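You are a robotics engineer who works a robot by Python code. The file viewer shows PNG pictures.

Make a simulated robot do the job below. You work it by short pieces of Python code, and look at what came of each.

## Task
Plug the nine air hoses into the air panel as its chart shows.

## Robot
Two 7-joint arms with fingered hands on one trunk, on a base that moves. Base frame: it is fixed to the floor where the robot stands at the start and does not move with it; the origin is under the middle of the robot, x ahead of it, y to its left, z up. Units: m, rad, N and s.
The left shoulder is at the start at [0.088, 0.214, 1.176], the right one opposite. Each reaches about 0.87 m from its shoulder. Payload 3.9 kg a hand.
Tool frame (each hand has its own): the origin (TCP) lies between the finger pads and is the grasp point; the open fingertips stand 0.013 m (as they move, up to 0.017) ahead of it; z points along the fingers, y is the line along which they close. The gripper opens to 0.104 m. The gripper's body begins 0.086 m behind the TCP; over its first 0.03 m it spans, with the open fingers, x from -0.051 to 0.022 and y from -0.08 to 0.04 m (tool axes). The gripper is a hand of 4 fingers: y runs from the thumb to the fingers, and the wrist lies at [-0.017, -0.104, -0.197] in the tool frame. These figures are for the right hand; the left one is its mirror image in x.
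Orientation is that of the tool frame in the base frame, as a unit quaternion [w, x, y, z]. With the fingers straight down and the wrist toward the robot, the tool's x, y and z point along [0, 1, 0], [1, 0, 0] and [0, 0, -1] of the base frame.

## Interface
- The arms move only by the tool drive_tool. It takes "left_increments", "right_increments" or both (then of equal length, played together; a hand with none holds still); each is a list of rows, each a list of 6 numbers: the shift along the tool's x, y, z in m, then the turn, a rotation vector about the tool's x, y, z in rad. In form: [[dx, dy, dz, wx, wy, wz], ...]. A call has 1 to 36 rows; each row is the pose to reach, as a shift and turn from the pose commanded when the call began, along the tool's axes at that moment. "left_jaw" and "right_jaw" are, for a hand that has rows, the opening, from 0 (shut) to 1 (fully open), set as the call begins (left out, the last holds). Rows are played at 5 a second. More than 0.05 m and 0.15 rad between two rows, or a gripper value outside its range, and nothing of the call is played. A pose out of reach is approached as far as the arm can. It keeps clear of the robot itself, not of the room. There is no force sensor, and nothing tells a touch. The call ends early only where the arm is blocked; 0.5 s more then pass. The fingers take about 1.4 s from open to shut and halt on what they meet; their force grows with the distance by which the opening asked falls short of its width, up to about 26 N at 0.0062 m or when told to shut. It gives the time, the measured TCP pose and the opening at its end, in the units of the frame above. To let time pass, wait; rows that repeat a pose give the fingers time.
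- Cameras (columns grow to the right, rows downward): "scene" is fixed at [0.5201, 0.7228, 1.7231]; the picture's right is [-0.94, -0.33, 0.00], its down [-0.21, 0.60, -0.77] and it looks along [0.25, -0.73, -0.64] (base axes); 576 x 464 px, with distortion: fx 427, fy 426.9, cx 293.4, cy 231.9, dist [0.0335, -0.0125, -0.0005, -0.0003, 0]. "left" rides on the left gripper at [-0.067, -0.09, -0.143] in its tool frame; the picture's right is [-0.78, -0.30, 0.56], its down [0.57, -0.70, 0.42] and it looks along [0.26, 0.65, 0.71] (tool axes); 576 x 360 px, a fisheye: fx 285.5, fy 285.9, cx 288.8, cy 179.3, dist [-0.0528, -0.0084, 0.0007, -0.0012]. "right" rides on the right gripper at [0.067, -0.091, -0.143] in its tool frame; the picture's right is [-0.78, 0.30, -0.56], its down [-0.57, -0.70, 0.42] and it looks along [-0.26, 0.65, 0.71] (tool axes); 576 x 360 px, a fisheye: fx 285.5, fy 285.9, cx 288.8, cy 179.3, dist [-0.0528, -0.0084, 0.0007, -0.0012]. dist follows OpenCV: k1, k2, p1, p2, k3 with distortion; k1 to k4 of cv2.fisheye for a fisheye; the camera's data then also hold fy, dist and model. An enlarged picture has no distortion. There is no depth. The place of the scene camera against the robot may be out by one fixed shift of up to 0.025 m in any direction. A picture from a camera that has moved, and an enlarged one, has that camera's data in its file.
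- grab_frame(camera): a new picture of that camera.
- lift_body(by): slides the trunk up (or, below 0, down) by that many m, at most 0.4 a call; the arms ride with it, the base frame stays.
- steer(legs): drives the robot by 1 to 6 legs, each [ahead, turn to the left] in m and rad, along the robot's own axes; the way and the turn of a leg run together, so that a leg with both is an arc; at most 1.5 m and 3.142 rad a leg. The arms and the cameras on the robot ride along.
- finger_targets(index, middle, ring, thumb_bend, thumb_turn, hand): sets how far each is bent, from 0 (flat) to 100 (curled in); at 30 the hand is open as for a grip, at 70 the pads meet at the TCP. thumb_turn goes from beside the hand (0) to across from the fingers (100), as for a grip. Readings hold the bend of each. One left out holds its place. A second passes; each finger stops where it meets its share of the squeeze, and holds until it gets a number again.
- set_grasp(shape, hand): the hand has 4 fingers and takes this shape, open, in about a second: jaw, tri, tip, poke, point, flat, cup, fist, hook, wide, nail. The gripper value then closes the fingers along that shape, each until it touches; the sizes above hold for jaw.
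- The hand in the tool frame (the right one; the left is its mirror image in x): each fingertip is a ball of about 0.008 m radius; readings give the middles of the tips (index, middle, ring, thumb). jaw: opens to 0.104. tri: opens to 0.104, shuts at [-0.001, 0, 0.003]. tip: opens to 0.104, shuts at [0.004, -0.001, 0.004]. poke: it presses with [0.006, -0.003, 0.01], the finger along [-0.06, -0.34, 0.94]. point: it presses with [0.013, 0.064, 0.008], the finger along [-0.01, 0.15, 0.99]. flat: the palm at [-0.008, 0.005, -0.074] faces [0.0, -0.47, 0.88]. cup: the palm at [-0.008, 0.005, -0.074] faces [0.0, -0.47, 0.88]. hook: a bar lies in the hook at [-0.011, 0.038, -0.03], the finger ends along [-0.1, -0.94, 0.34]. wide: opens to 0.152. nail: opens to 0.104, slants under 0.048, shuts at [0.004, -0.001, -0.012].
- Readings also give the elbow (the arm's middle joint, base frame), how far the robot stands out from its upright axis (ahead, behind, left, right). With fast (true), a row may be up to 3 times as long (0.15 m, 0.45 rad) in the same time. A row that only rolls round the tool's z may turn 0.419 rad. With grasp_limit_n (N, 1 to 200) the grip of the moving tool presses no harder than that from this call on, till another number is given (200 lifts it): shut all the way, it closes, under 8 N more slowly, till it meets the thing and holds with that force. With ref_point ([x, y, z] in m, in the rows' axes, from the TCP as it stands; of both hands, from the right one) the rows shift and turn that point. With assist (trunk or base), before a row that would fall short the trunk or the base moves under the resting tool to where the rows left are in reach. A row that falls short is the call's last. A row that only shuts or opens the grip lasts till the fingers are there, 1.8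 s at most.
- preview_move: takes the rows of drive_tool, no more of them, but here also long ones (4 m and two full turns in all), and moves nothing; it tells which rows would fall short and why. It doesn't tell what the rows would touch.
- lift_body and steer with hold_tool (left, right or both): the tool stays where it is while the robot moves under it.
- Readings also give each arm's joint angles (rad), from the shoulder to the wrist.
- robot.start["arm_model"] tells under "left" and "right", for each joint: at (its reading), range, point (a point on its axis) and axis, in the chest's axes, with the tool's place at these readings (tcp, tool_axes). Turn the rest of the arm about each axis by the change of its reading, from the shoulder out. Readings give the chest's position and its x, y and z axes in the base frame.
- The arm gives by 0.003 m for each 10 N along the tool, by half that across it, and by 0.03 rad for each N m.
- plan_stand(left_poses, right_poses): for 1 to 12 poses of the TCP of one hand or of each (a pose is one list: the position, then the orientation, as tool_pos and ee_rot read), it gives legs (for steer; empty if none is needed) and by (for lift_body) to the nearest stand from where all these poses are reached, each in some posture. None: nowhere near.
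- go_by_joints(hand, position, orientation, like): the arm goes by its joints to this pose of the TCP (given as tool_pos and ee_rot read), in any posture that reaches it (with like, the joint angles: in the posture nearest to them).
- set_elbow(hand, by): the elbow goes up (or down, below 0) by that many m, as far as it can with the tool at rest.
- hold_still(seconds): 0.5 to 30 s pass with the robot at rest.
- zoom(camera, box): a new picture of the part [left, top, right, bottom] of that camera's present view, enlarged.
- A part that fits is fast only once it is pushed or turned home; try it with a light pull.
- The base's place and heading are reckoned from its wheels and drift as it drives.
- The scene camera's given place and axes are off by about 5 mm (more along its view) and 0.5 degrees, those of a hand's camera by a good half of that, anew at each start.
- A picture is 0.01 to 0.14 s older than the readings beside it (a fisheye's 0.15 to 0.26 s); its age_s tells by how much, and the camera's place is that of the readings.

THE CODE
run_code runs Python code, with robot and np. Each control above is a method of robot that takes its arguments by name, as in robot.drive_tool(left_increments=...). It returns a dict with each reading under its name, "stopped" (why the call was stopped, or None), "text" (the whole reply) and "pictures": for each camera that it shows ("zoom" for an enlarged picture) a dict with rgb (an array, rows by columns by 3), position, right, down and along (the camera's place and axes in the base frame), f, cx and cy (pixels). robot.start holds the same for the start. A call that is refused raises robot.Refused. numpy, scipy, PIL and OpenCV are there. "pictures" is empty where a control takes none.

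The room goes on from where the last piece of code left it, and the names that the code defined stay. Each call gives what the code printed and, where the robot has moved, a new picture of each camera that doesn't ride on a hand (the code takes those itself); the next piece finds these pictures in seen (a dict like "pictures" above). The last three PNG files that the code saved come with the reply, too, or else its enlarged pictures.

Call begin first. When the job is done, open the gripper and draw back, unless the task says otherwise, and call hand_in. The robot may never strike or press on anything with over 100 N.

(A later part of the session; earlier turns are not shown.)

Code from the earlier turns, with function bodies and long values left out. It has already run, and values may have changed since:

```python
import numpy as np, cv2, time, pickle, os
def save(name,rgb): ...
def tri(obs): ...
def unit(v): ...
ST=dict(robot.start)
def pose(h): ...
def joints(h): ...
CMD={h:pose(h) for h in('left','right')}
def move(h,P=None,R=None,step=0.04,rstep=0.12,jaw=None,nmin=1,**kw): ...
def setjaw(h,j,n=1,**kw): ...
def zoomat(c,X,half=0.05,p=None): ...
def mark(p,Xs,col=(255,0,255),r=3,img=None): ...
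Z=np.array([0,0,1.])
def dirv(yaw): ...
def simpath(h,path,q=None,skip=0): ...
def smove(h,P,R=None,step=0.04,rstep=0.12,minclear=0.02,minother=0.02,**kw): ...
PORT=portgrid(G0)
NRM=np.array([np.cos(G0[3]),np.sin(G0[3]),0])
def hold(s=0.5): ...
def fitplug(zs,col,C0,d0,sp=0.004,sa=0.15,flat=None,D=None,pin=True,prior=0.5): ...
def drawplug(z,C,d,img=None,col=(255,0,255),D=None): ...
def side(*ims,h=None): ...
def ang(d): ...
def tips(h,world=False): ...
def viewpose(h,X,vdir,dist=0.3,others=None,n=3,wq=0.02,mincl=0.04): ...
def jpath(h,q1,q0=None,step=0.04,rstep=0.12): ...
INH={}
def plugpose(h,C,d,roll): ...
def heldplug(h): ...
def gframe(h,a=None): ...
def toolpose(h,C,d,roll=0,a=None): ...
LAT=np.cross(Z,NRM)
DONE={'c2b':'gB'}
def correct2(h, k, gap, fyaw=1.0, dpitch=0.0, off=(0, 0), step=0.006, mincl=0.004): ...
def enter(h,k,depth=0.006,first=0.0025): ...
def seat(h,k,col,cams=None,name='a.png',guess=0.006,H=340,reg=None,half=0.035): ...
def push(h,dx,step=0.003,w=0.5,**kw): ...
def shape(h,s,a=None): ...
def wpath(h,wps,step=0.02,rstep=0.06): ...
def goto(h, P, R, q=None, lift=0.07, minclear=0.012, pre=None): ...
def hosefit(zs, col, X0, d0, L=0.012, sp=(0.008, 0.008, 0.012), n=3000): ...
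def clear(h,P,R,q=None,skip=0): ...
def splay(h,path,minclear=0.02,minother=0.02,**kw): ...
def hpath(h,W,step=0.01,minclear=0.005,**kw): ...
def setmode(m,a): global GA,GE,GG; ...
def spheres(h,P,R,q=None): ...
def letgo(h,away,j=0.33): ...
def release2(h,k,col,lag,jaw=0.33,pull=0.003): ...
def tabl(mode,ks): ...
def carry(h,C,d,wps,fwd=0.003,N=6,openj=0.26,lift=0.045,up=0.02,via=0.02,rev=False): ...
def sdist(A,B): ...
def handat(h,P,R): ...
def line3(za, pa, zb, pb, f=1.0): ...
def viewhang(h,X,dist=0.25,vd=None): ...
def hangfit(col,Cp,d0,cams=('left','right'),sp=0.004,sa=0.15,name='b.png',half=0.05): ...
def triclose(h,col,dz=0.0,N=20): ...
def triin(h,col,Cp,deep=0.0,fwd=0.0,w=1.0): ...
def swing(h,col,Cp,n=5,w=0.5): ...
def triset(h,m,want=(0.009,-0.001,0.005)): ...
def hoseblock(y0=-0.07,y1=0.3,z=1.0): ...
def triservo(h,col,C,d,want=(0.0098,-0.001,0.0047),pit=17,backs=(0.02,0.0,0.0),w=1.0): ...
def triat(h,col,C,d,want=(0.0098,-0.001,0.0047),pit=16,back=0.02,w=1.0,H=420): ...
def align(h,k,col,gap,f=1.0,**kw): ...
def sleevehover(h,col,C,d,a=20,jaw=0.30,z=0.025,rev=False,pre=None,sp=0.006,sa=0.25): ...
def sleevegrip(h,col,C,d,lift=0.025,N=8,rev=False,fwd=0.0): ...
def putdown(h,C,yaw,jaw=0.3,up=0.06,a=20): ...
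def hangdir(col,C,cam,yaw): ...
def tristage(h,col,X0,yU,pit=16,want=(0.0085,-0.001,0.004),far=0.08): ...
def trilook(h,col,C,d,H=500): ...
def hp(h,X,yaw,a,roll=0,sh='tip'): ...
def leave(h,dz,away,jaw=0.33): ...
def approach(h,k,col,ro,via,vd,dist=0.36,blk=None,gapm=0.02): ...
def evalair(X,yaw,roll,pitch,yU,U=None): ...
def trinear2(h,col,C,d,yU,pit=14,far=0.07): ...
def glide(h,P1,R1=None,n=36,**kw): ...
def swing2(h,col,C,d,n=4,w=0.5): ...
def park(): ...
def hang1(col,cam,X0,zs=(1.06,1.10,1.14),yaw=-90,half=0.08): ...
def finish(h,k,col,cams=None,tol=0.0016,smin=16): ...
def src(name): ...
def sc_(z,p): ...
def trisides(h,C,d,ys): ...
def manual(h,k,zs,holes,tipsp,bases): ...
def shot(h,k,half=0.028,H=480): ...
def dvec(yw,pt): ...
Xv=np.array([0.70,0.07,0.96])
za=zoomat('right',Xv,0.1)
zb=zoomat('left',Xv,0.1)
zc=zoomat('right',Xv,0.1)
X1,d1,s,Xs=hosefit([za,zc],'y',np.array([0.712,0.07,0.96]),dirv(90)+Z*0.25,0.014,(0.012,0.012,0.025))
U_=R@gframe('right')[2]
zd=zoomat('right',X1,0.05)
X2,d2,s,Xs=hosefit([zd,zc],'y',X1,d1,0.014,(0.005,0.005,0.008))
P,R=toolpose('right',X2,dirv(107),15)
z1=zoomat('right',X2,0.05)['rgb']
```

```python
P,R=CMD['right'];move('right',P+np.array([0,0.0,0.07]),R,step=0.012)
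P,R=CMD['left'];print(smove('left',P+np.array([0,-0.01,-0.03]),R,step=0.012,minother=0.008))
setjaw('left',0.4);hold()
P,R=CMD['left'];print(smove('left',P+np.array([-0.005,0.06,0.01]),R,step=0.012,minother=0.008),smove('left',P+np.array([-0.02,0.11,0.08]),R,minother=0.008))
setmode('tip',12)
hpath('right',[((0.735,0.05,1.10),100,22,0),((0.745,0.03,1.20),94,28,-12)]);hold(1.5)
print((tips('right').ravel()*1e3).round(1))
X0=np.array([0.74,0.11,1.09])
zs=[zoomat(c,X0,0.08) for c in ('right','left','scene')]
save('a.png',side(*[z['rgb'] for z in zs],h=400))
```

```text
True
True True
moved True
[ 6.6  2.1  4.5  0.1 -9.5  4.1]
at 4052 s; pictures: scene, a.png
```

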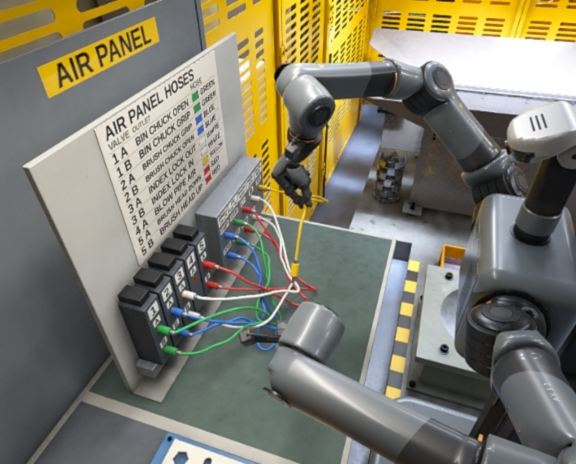

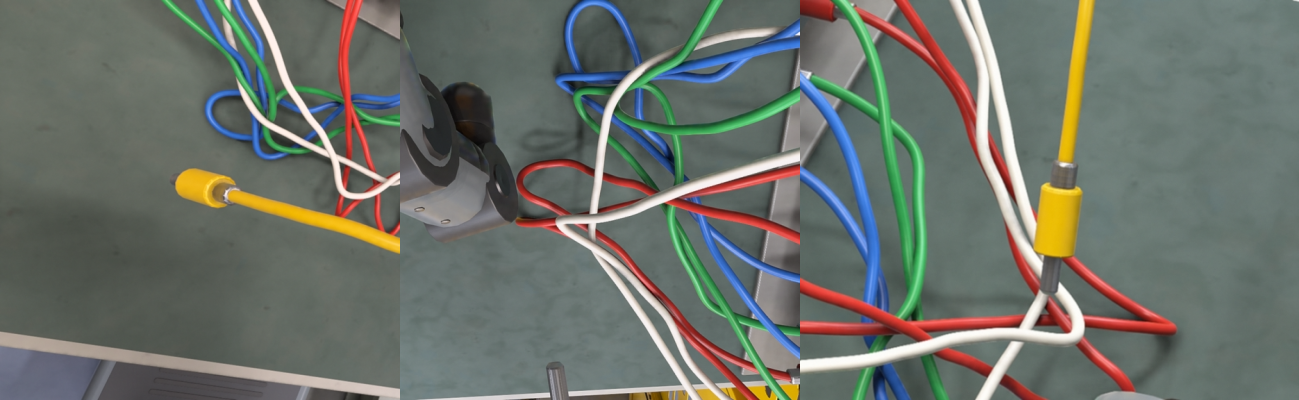

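```python
C,e=tri([(zs[0],sc_(zs[0],[204,188])),(zs[2],sc_(zs[2],[258,220]))]);print(C,e)
zs=[zoomat(c,C,0.045) for c in ('right','scene')]
best=None
for p_ in (-45,-60,-75):
    f=fitplug(zs,'y',C,dvec(95,p_),0.005,0.2)
    if best is None or f[2]>best[2]: best=f
C,d,s=best;print(C,ang(d),s,'helper ray',unit(C-zs[0]['position']).round(2))
save('a.png',side(*[drawplug(z,C,d) for z in zs],h=300))
trisides('left',C,d,(100,115,130,145))
```

```text
[0.7308 0.1314 1.1031] [0.0014444312597088258, 0.0014444312597089615]
[0.7305 0.1279 1.0992] (96.6, -53.3) 32.997639909386635 helper ray [-0.06  0.04 -1.  ]
100 [-0.17  0.79  0.6 ] marg 0.42 clear 0.131 other 0.077 [ 1.75  1.37 -1.69  1.62 -0.35  1.59  0.41]
115 [-0.47  0.69  0.55] marg 0.67 clear 0.186 other 0.076 [ 1.42  1.53 -1.23  1.84 -0.58  1.33  0.66]
130 [-0.7   0.54  0.46] marg 0.48 clear 0.214 other 0.075 [ 1.13  1.63 -0.86  2.04 -0.8   1.11  0.9 ]
145 [-0.86  0.37  0.35] marg 0.37 clear 0.225 other 0.074 [-0.47  2.09  0.68  2.14 -0.69  0.72  0.92]
at 4052 s; pictures: a.png
```

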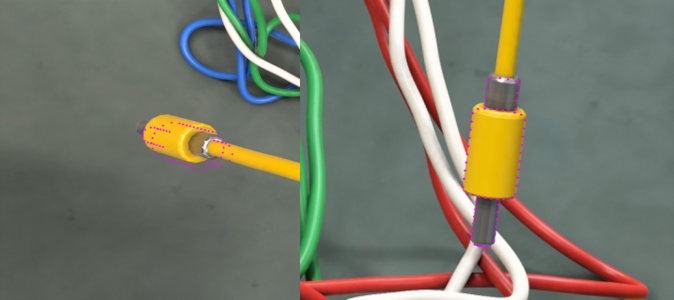

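```python
C2,d2=trinear2('left','y',C+np.array([0.002,0,0]),d,130,pit=13)
```

```text
both [0.7337 0.1255 1.1048] [-0.12  0.7  -0.71] 26
  one [0.7325 0.1277 1.1065] [-0.11  0.71 -0.7 ] 45
  one [0.7341 0.132  1.1046] [-0.05  0.64 -0.76] 41
at 4061 s; pictures: scene, b.png
```

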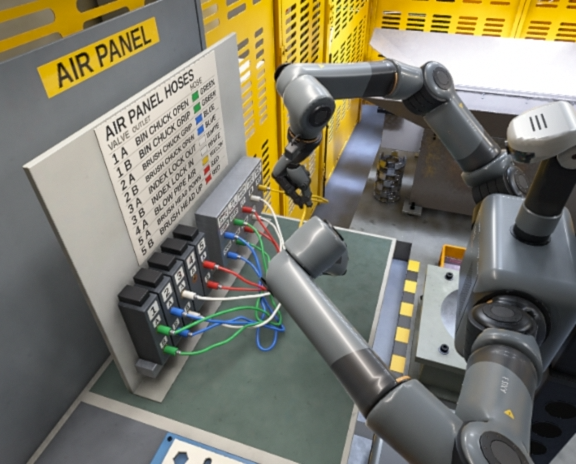

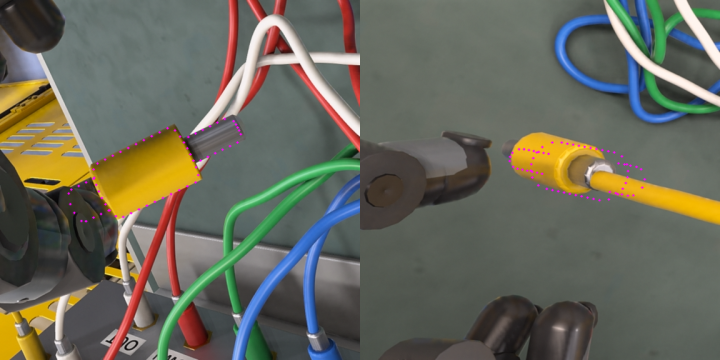

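```python
Cq=np.array([0.7333,0.1285,1.1055]);dq=unit([-0.08,0.665,-0.742])
triat('left','y',Cq,dq,want=(0.005,-0.001,0.004),pit=13)
setjaw('left',0.27);hold();trilook('left','y',Cq,dq,576)
```

```text
in hand [-7.1 -2.3 -0.8] [-0.98  0.    0.22] 48
  in hand [-8.9 -2.7  4.6] [-0.96  0.02  0.27] 36
  in hand [-7.2 -2.3 -0.9] [-0.97  0.    0.22] 41 ray [0.32 0.48 0.82]
  in hand [-7.6 -3.9  3.3] [-0.95  0.01  0.3 ] 29 ray [-0.65  0.44  0.63]
at 4066 s; pictures: scene, a.png
```

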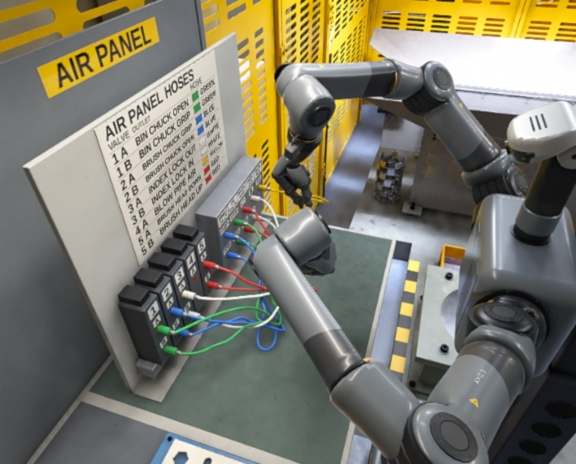

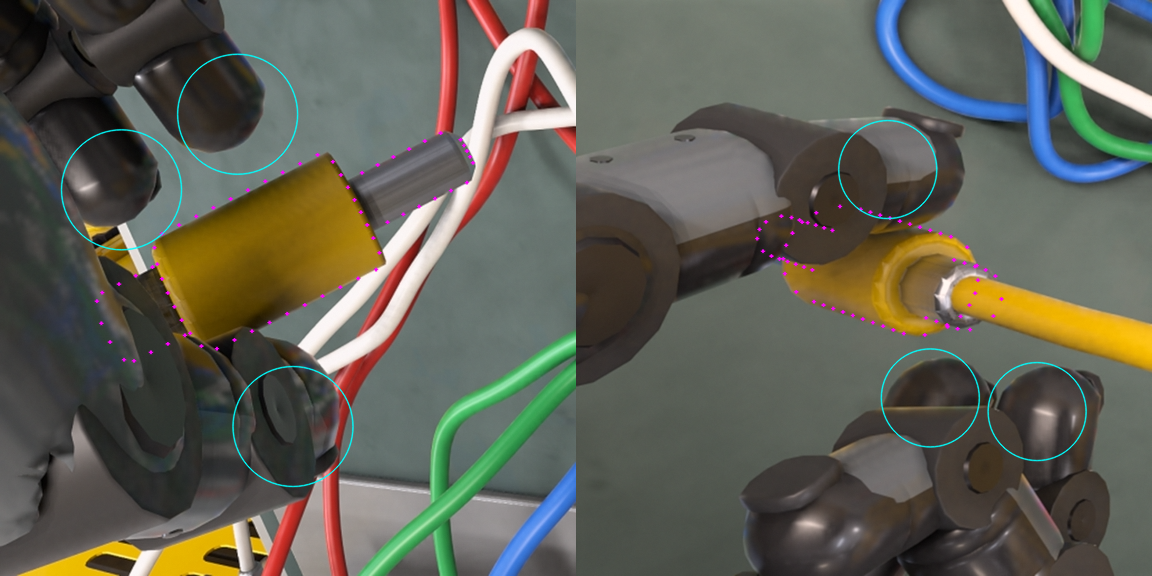

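```python
P,R=CMD['left'];move('left',P+R@np.array([-0.003,-0.002,-0.002]),R,step=0.003);hold()
s=triclose('left','y',0,N=20)
for i in range(2):
    hold(1.5);print(ST['left_gripper_width'],(np.array(ST['left_fingertips'])[[0,1,3]]*1e3).round(1).tolist())
trilook('left','y',Cq,dq,500)
```

```text
w 0.0093 [[-7.8, 15.4, 3.9], [11.2, 11.7, 3.5], [-0.2, -11.6, 2.4]]
inhand [-4.2  2.1 -0.2] [-0.95 -0.04  0.31] score 31 tips [ -7.8  15.4   3.9  -0.2 -11.6   2.4]
0.0093 [[-7.8, 15.4, 3.9], [11.2, 11.7, 3.5], [0.0, -12.2, 3.0]]
0.0093 [[-7.7, 14.2, 4.8], [11.2, 11.7, 3.5], [0.9, -12.6, 3.3]]
  in hand [-2.4  2.2  3.7] [-0.97 -0.01  0.23] 22 ray [0.33 0.48 0.81]
  in hand [-1.2  3.1  5.9] [-0.86  0.19  0.47] 26 ray [-0.65  0.44  0.63]
at 4075 s; pictures: scene, g.png, a.png
```

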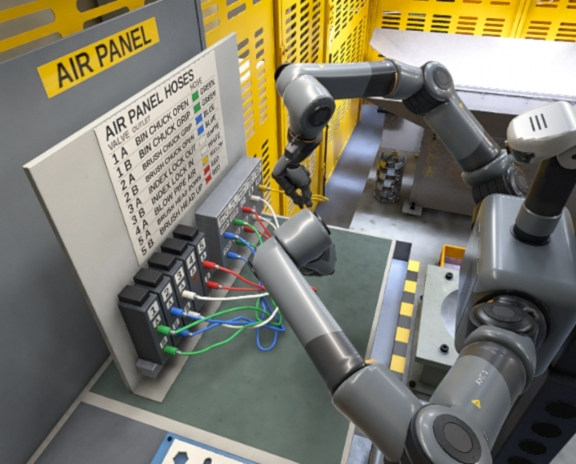

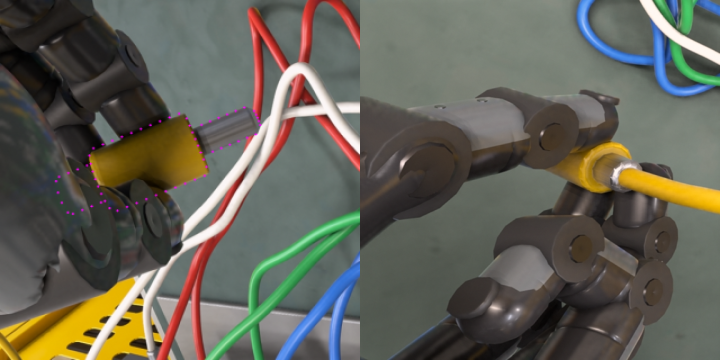

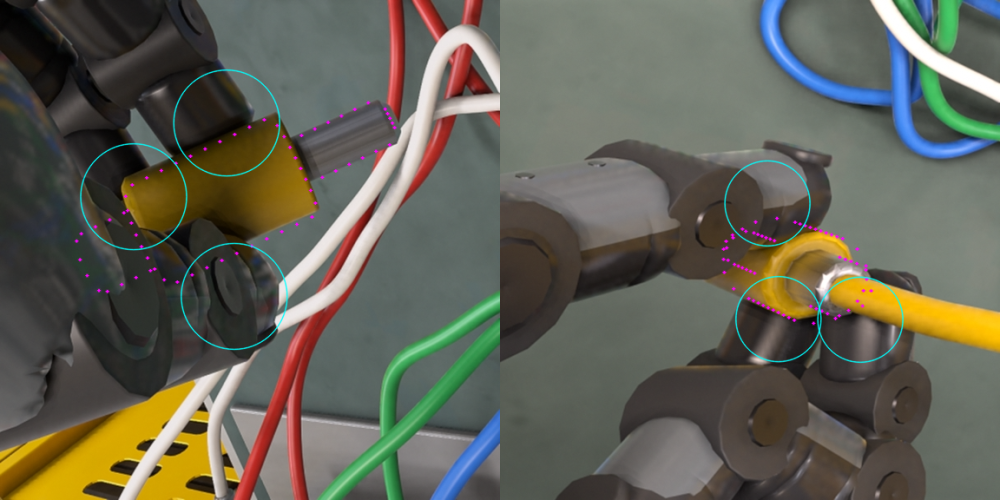

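```python
INH['left']=(np.array([-0.004,0.002,0.001]),unit([-0.95,-0.05,0.31]))
setjaw('right',0.33);hold(1.0)
T=(np.array(ST['left_fingertips'])[[0,1,3]]*1e3).round(1);print(T.tolist())
if T[0,1]-T[2,1]>23:
    setmode('tip',12);print(letgo('right',[-0.02,-0.2,0.03]));hold()
print((np.array(ST['left_fingertips'])[[0,1,3]]*1e3).round(1).tolist())
save('a.png',side(zoomat('left',heldplug('left')[0],0.04)['rgb'],h=360))
setmode('tri',15)
def near(S,k): 
    pts=np.array([np.r_[PORT[k]-NRM*t,0.008 if t<0.026 else 0.004] for t in np.arange(0.004,0.08,0.005)]);return sdist(S,pts)
for ro in (-15,-10,-5,0,5,10):
    P,R=plugpose('left',PORT['4A']-NRM*0.0125,NRM,ro);H_=handat('left',P,R)
    if H_ is None: print(ro,'none');continue
    print(ro,'marg %.2f clear %.3f'%(H_[1],H_[2]),'3A %.3f 5A %.3f'%(near(H_[0],'3A'),near(H_[0],'5A')))
```

```text
[[-7.7, 14.2, 4.8], [11.2, 11.7, 3.5], [0.1, -11.5, 3.4]]
True
[[-7.9, 14.9, 4.3], [11.2, 11.7, 3.5], [0.1, -11.5, 3.4]]
-15 marg 0.25 clear 0.000 3A 0.023 5A -0.003
-10 marg 0.28 clear 0.000 3A 0.022 5A -0.000
-5 marg 0.31 clear 0.000 3A 0.019 5A 0.003
0 marg 0.34 clear 0.000 3A 0.015 5A 0.006
5 marg 0.38 clear 0.000 3A 0.012 5A 0.010
10 marg 0.41 clear 0.000 3A 0.009 5A 0.013
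at 4081 s; pictures: scene, a.png
```

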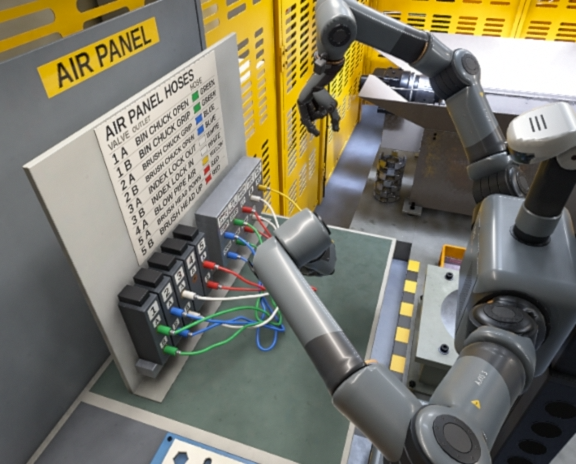

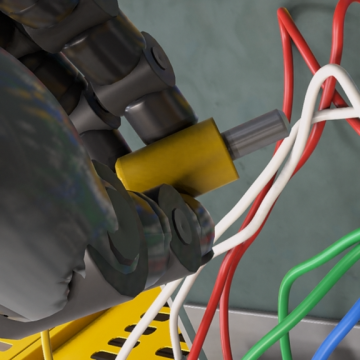

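```python
h,k,col='left','4A','y'
P,R=CMD['right'];print(smove('right',P+np.array([-0.03,-0.10,0.0]),R))
setmode('tri',15)
W=[plugpose(h,np.array([0.75,0.12,1.12]),unit([0.6,0.55,-0.4]),30),plugpose(h,np.array([0.80,0.135,1.12]),NRM,10),plugpose(h,np.array([0.86,0.15,1.08]),NRM,5)]
path=wpath(h,W,0.008,0.05);print(simpath(h,path))
if splay(h,path,minclear=0.008,minother=0.015):
    hold();T=(np.array(ST['left_fingertips'])[[0,1,3]]*1e3).round(1);print(T.tolist())
    if T[0,1]-T[2,1]>22: print(approach(h,k,col,5,via=[],vd=[-0.45,-0.8,0.4],dist=0.36,blk=hoseblock(-0.25,0.3,1.06),gapm=0.022))
```

```text
True
{'err': np.float64(0.0), 'marg': 0.2, 'clear': (0.095, (2, 0)), 'other': 0.183, 'jump': 0.04, 'q': array([ 2.14,  0.9 , -1.89,  1.44, -1.47,  1.71, -0.59])}
[[-7.1, 14.5, 3.0], [11.0, 11.6, 2.9], [0.4, -13.2, 3.3]]
[ -7.8  13.5   4.3  11.   11.6   2.9  -0.1 -11.6   2.4]
view right cost 0.002 dir [-0.44 -0.8   0.4 ] dist 0.36 q [ 1.45  1.19 -1.24  1.78 -0.58  1.06  0.17] P [0.753 0.035 1.121]
 reg left [-0.5  1.1  0.4] q 0.37; reg right [1.5 0.6 2.9] q 0.55;
 tip gap 22.8 left -1.5 up -0.2 | yaw 3.1 pitch -1.1 | score 26 | inhand [-6.3  1.4  1.5] [-0.95  0.02  0.32]
True
at 4105 s; pictures: scene, a.png
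```

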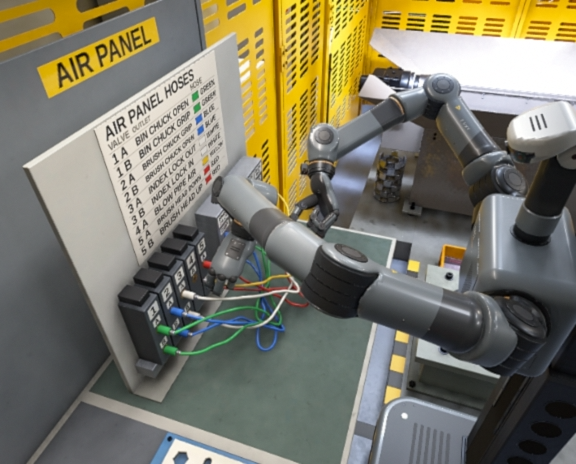

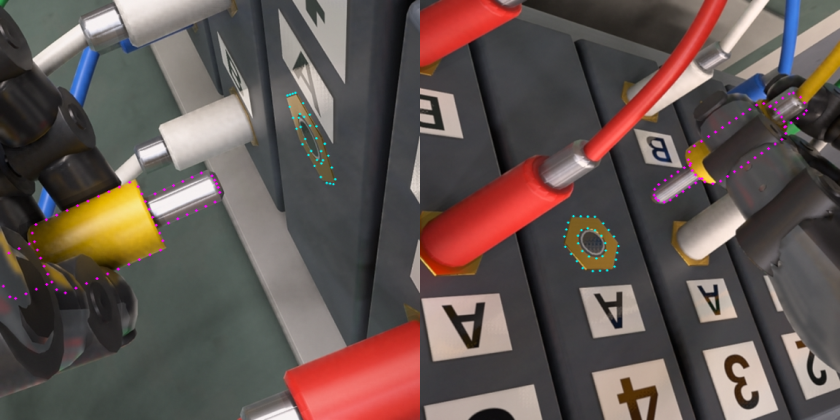

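```python
align(h,k,col,0.007,f=0.8)
zs=[zoomat(c,PORT[k]-NRM*0.014,0.028) for c in ('left','right')]
save('b.png',side(*[z['rgb'] for z in zs],h=576));e=pose(h)[0]-CMD[h][0];print('free lag',(e*1e3).round(1))
print((np.array(ST['left_fingertips'])[[0,1,3]]*1e3).round(1).tolist())
```

```text
clear 0.022 (2, 0) home -0.001 (2, 0)
 reg left [-0.5  1.3  0.5] q 0.28; reg right [1.5 0.4 2.5] q 0.53;
 tip gap 7.2 left -0.6 up 0.7 | yaw 0.3 pitch 1.5 | score 28 | inhand [-5.   0.3  1.5] [-0.96  0.    0.29]
free lag [-2.2 -1.7  0.2]
[[-8.2, 14.5, 3.0], [11.4, 11.5, 3.6], [-0.1, -11.6, 2.4]]
at 4107 s; pictures: scene, a.png, b.png
```

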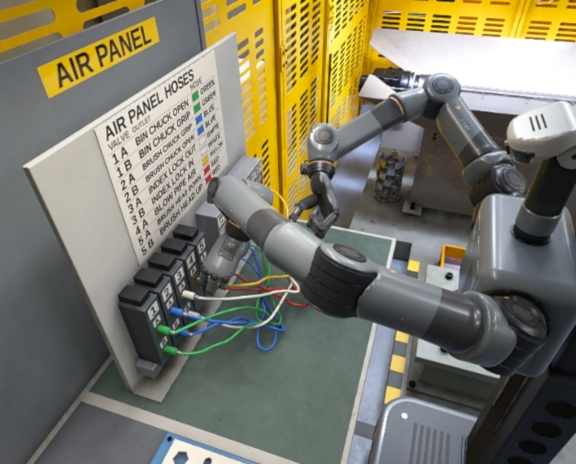

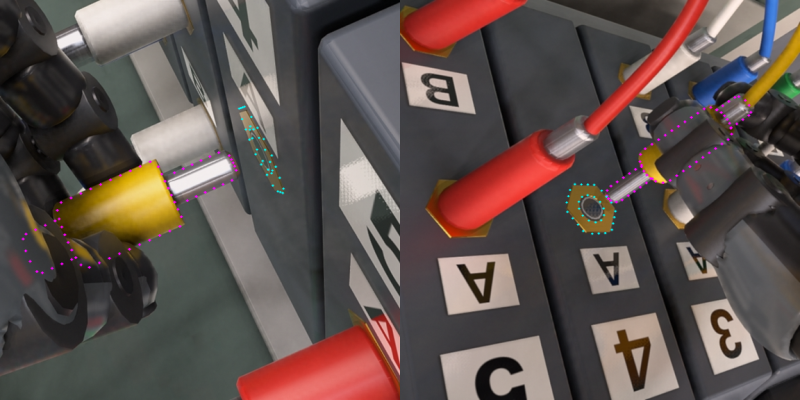

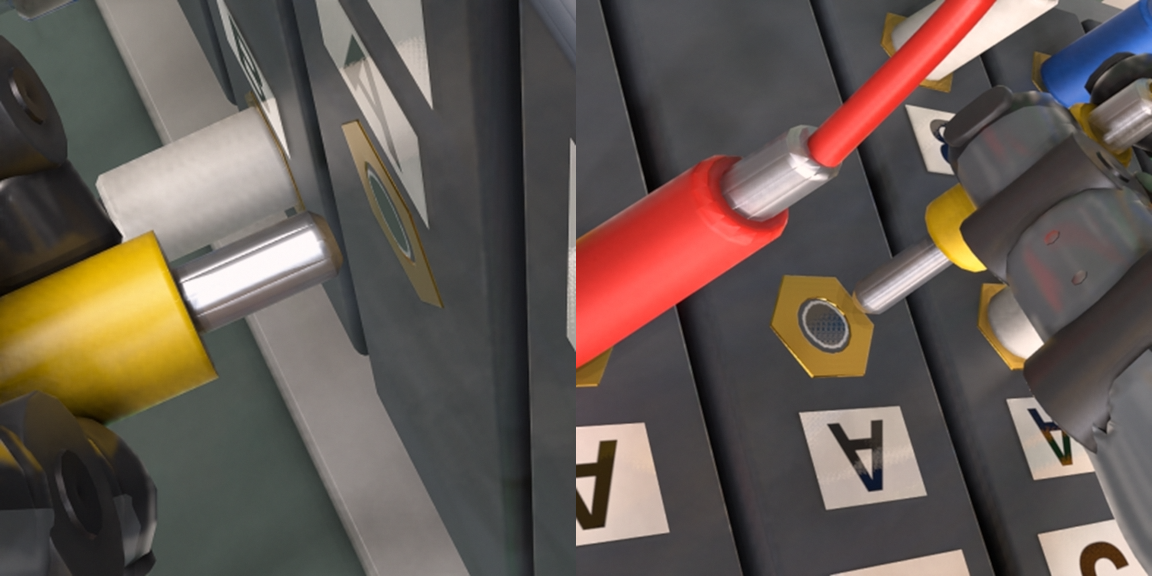

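```python
Zs=manual(h,k,zs,[(388,211),(249,325)],[(329,240),(288,302)],[(186,301),(362,254)])
print(correct2(h,k,0.003,fyaw=0.0,dpitch=0));hold()
zs=[zoomat(c,PORT[k]-NRM*0.010,0.024) for c in ('left','right')]
save('b.png',side(*[z['rgb'] for z in zs],h=576));e=pose(h)[0]-CMD[h][0];print('free lag',(e*1e3).round(1))
```

```text
shifts [array([-0.8,  1.2,  0.5]), array([1.4, 0.4, 2.6])] res [0. 0.]
 tip gap 6.7 left -0.8 up 0.9 | yaw -0.1 pitch -0.8 | inhand [-5.9  0.1  0.5] [-0.94 -0.    0.33]
 clear 0.018 (2, 0) home -0.001 (2, 0)
True
free lag [-1.4 -0.8  1.1]
at 4108 s; pictures: scene, b.png
```

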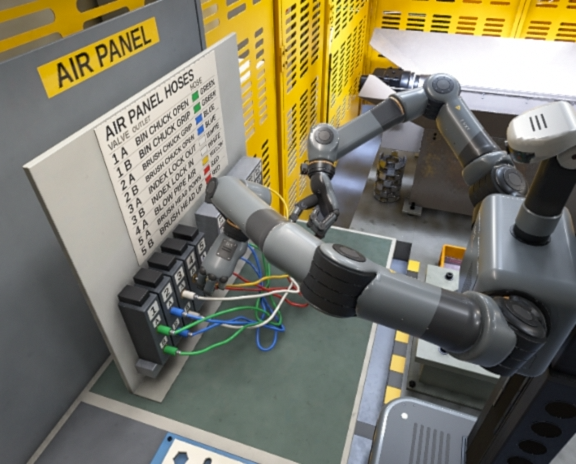

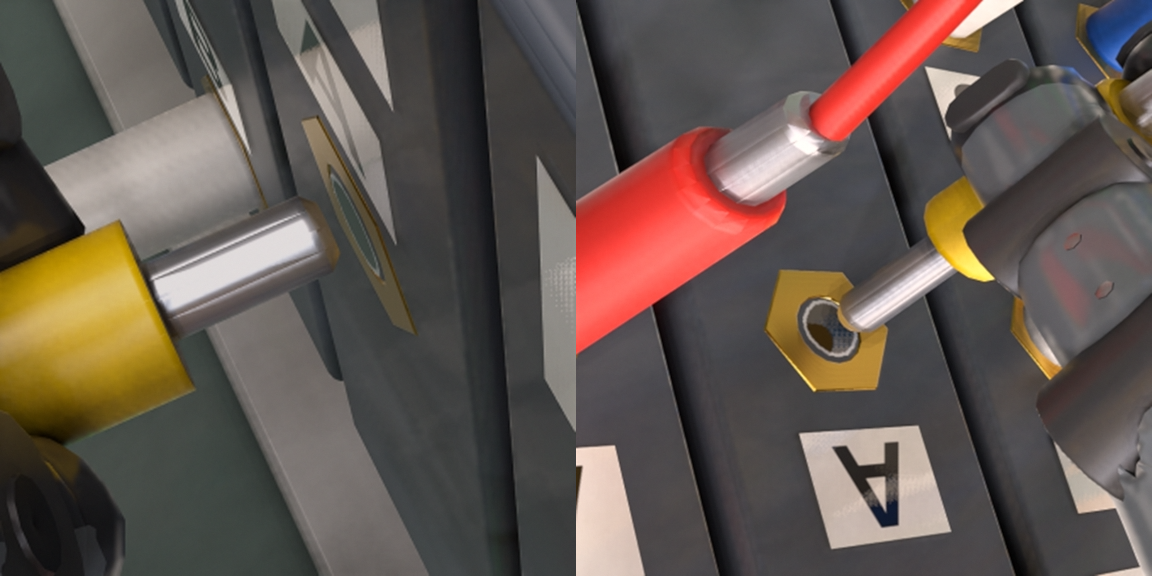

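```python
Zs=manual(h,k,zs,[(355,222),(253,329)],[(326,230),(276,317)],[(161,302),(361,256)])
enter(h,k);dep=seat(h,k,col)[0]
if dep>0.003: lag=push(h,0.005)
zs=shot(h,k)
```

```text
shifts [array([-1.8,  1.3,  0.4]), array([1.3, 0.6, 2.8])] res [0.0001 0.0001]
 tip gap 2.7 left 0.4 up 0.2 | yaw -2.2 pitch 4.4 | inhand [-4.6  0.9  3.3] [-0.97 -0.05  0.25]
entered; lag 4.0 lat -1.1 up 0.7 [ -7.6  14.5   2.9  -0.1 -11.1   3.2]
 depth 4.4 of 15.7 | left -0.7 up -1.5 | yaw -1.0 pitch -2.3 | score 16
push 0.005 lag 3.5 lat -0.8 up 0.6 [ -7.6  14.5   2.9  -0.1 -11.1   3.2]
at 4112 s; pictures: scene, a.png
```

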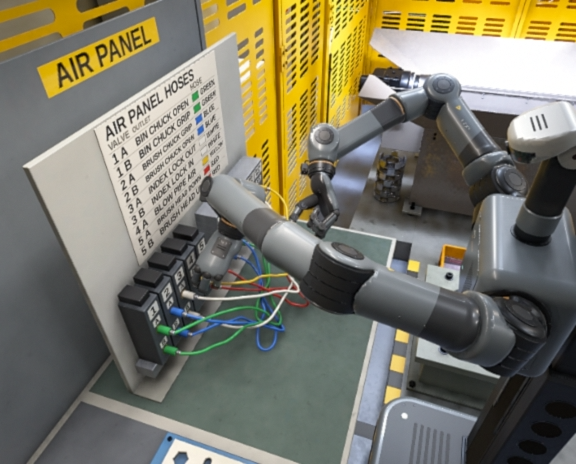

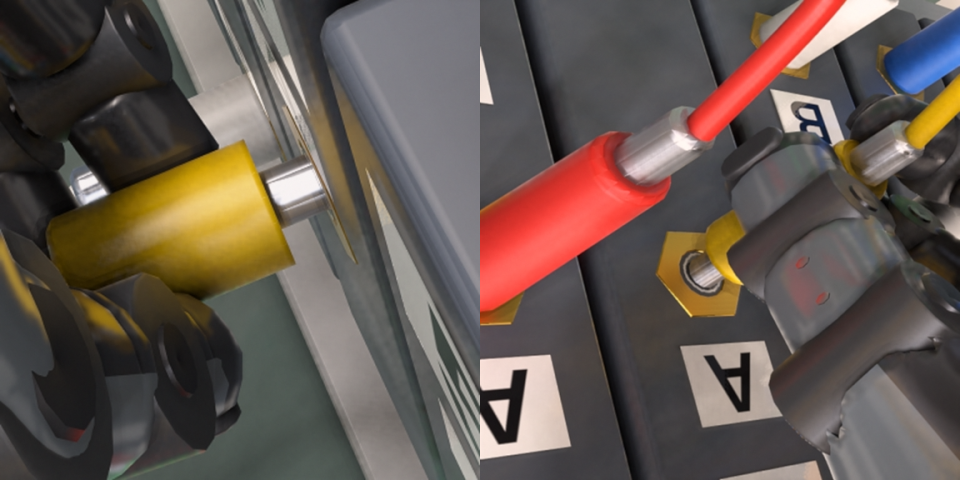

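```python
l0=push(h,0.005)
for i in range(2):
    l1=push(h,0.0022)
    if l1<l0+0.0003 or l1>0.0095: break
    l0=l1
lag=l1;zs=shot(h,k)
print((np.array(ST['left_fingertips'])[[0,1,3]]*1e3).round(1).tolist(),clear(h,*pose(h),joints(h)))
```

```text
push 0.005 lag 7.3 lat -2.6 up 0.3 [ -7.6  14.5   2.9  -0.1 -11.    2.9]
!! short left 0.0097 0.007 []
push 0.0022 lag 9.6 lat -1.7 up 0.5 [ -7.6  14.5   2.9  -0.1 -11.    2.9]
[[-7.6, 14.5, 2.9], [11.1, 11.4, 2.7], [-0.1, -11.0, 2.9]] (0.006724784460122042, (2, 0))
at 4115 s; pictures: scene, a.png
```

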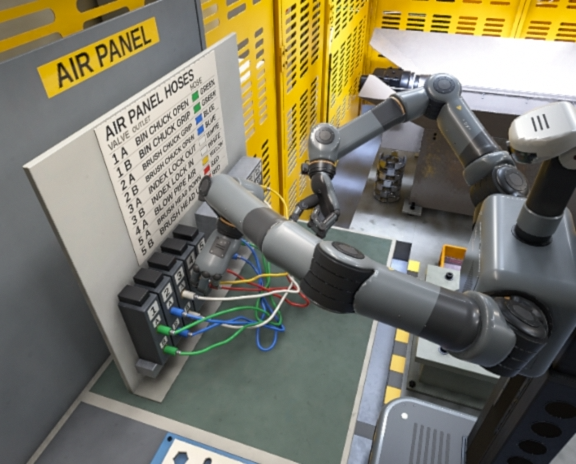

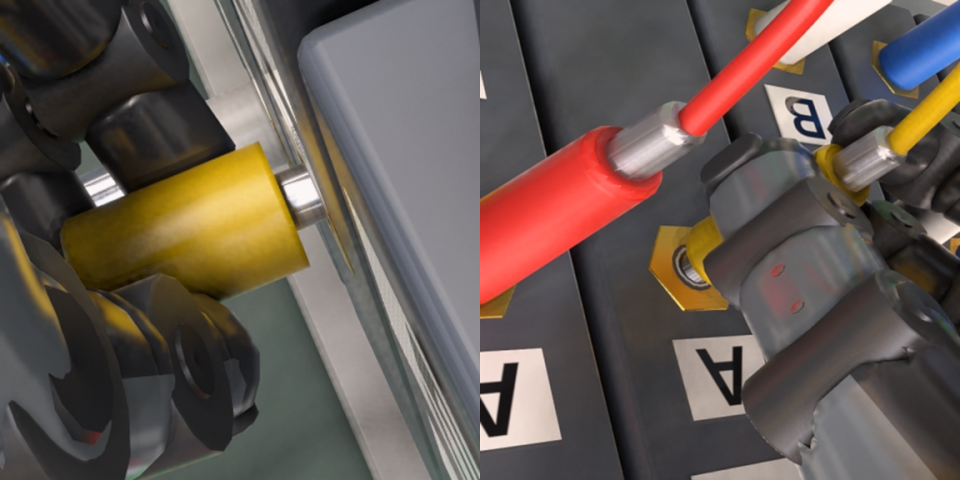

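```python
P,R=CMD[h];move(h,P-LAT*0.0008,R);hold()
lag=push(h,0.0015);zs=shot(h,k)
print((np.array(ST['left_fingertips'])[[0,1,3]]*1e3).round(1).tolist(),clear(h,*pose(h),joints(h)))
```

```text
!! short left 0.0095 0.009 []
push 0.0015 lag 6.3 lat -1.2 up 0.9 [ -8.3  15.2   3.1  -0.1 -11.    2.9]
[[-8.3, 15.2, 3.1], [11.1, 11.4, 2.7], [-0.1, -11.0, 2.9]] (0.001899819176164337, (2, 0))
at 4116 s; pictures: scene, a.png
```

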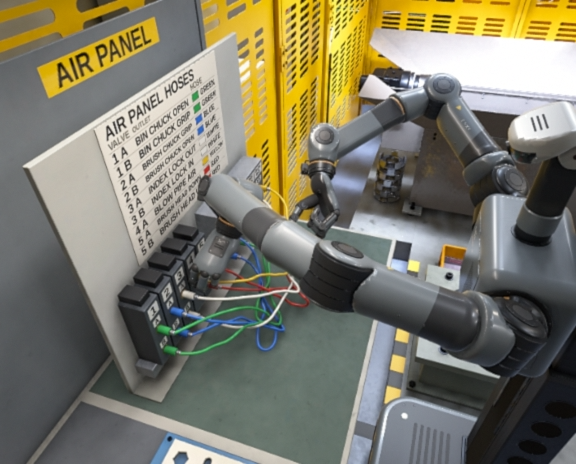

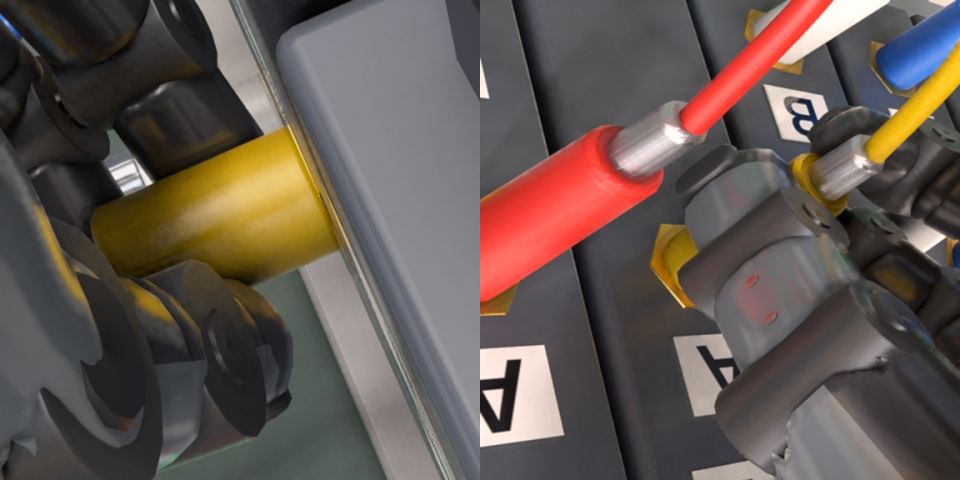

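```python
lag=push(h,0.001);setmode('tri',15);release2(h,k,col,lag-0.0018,jaw=0.24);DONE[k]='y'
```

```text
push 0.001 lag 7.0 lat -1.1 up 1.1 [ -8.3  15.2   3.1  -0.1 -11.    2.9]
push -0.008166916454190896 lag -0.2 lat -0.1 up -0.9 [ -8.1  14.7   4.4  -0.7 -10.5   2.2]
at 4124 s; pictures: scene, s.png
```

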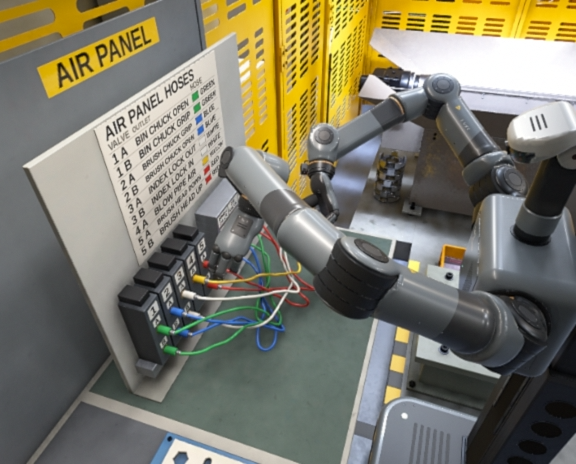

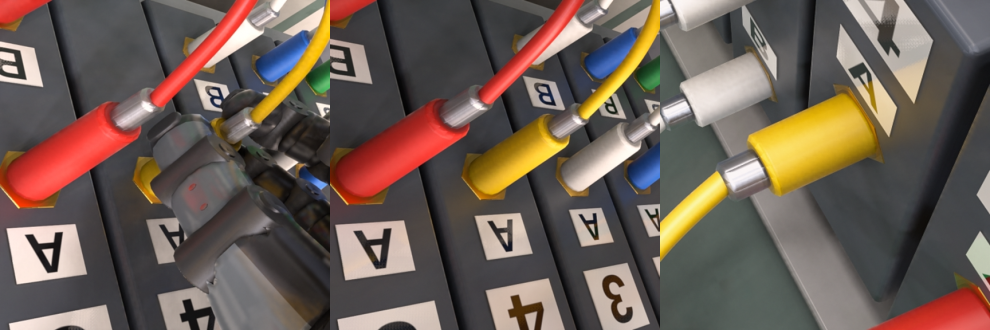

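```python
P,R=CMD['right'];smove('right',P+np.array([-0.04,-0.1,0.08]),R,minother=0.012)
P,R=CMD['left'];smove('left',P+np.array([-0.08,0.03,0.08]),R,minother=0.012)
park()
save('a.png',side(zoomat('scene',np.array([1.03,0.03,1.27]),0.2)['rgb'],zoomat('scene',np.array([0.95,0.2,0.99]),0.13)['rgb'],h=520))
```

```text
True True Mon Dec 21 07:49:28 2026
at 4137 s; pictures: scene, o.png, b.png, a.png
```

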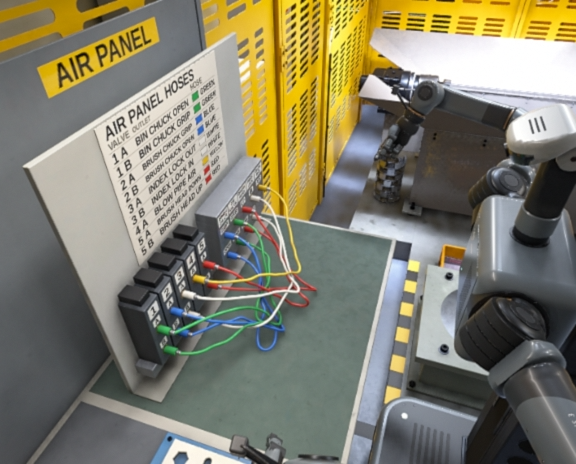

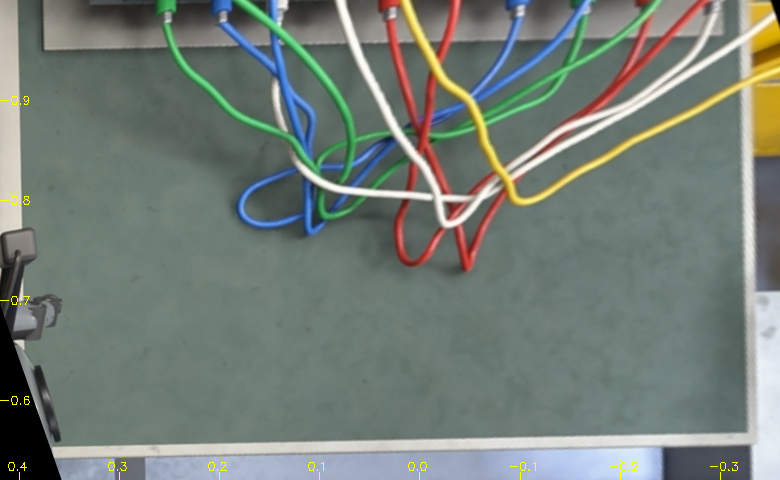

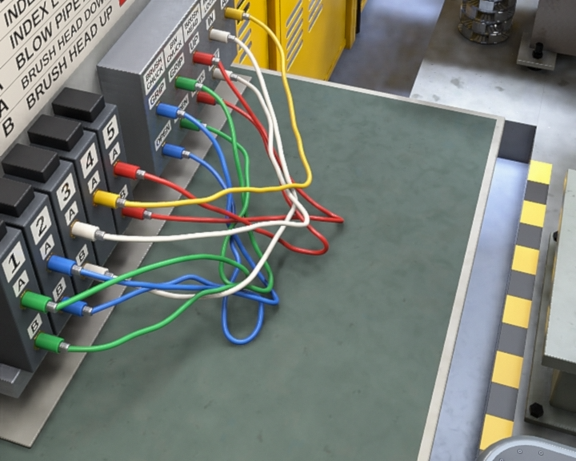

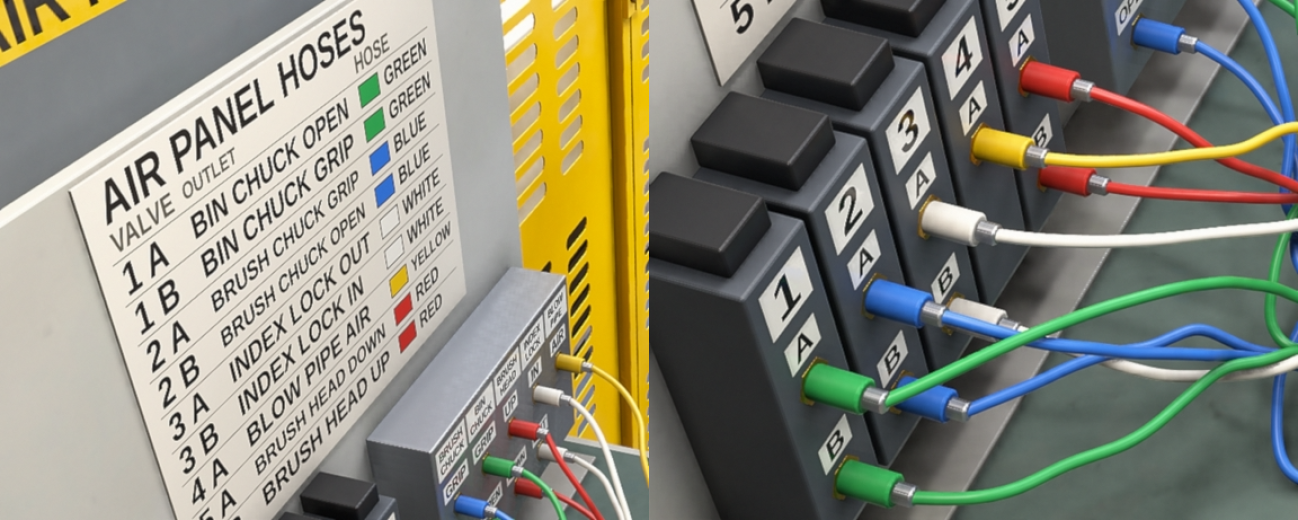

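```python
Xv=np.array([0.85,0.06,0.94]);blk=hoseblock(-0.25,0.3,1.08)
Po,Ro,qo=viewpose('left',Xv,[-0.62,0.15,0.77],0.45,others=blk,n=4)
print(splay('left',jpath('left',qo),minclear=0.02,minother=0.015));hold()
za=zoomat('left',np.array([0.85,0.15,0.94]),0.15);zb=zoomat('left',np.array([0.86,-0.06,0.94]),0.16)
save('a.png',side(za['rgb'],zb['rgb'],h=640))
save('b.png',side(zoomat('left',np.array([0.80,0.10,0.9]),0.09)['rgb'],zoomat('left',np.array([0.88,-0.02,0.95]),0.09)['rgb'],h=640))
```

```text
view left cost 0.000 dir [-0.62  0.15  0.77] dist 0.45 q [ 2.12  1.87 -1.53  2.27 -1.24  1.52 -2.22] P [0.619 0.191 1.123]
True
at 4141 s; pictures: scene, a.png, b.png
```

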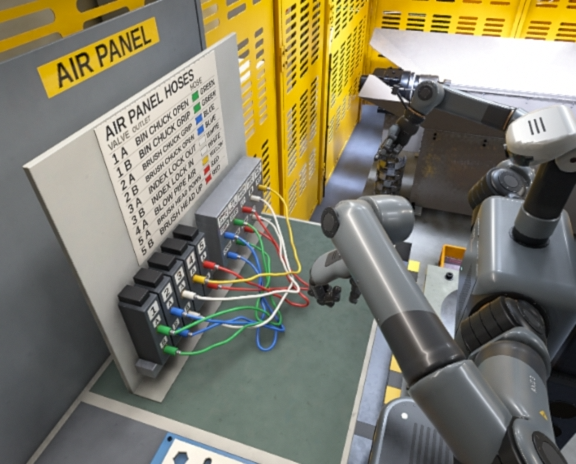

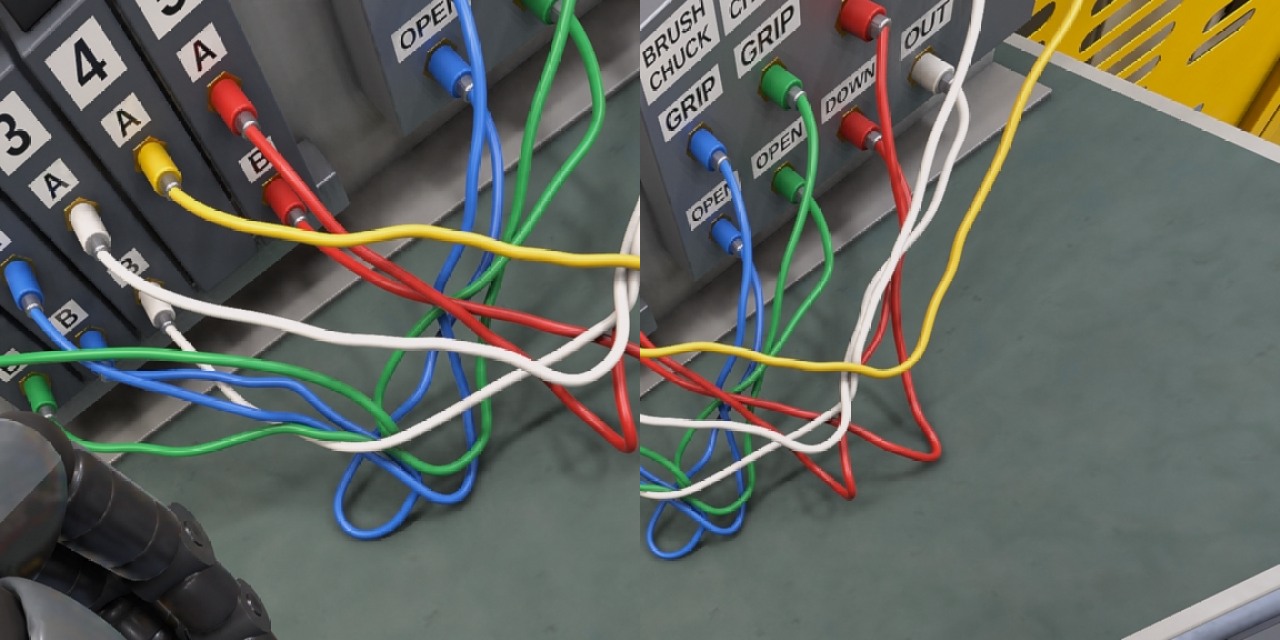

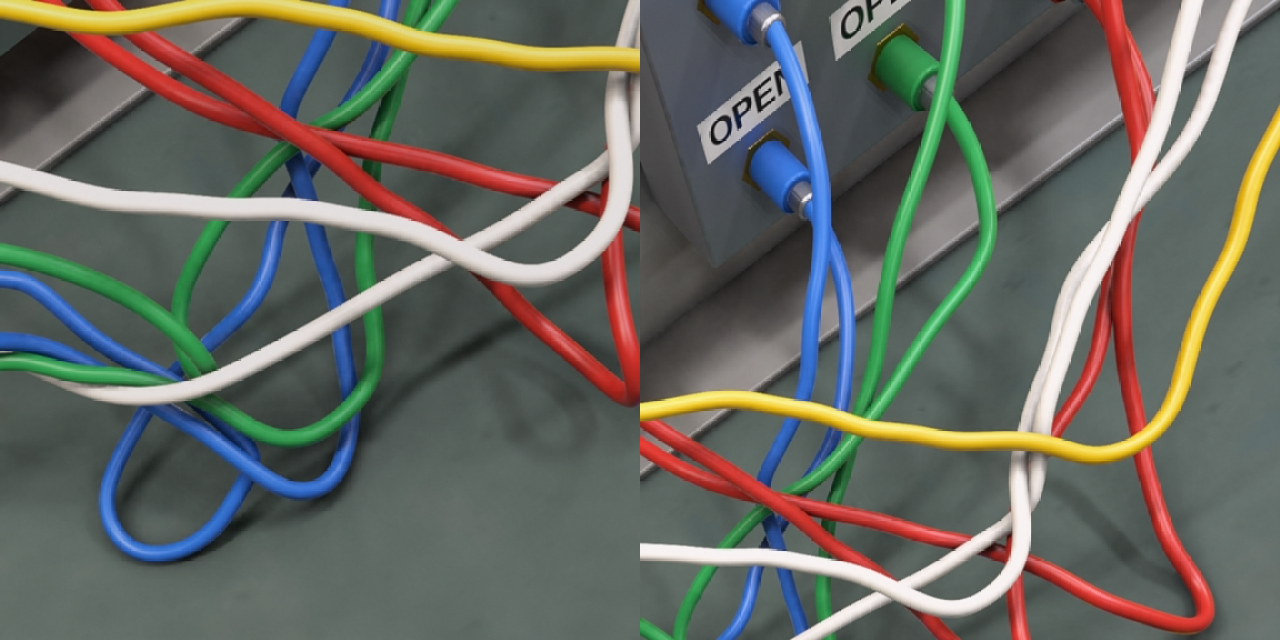

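```python
Xv=np.array([0.9,-0.13,0.97])
Po,Ro,qo=viewpose('right',Xv,[-0.35,-0.8,0.45],0.42,others=np.vstack([hoseblock(-0.25,0.3,1.08),spheres('left',*CMD['left'],joints('left'))]),n=4)
print(splay('right',jpath('right',qo),minclear=0.02,minother=0.015));hold()
save('a.png',side(zoomat('right',np.array([0.84,-0.08,0.94]),0.14)['rgb'],zoomat('right',np.array([0.95,-0.13,0.985]),0.085)['rgb'],h=640))
save('b.png',side(zoomat('right',np.array([0.955,0.0,0.985]),0.07)['rgb'],zoomat('right',np.array([0.95,0.2,0.985]),0.07)['rgb'],h=640))
```

```text
view right cost 0.000 dir [-0.36 -0.81  0.46] dist 0.42 q [ 1.89  2.11 -2.05  1.77 -0.94  1.31 -1.43] P [ 0.715 -0.375  1.013]
True
at 4143 s; pictures: scene, a.png, b.png
```

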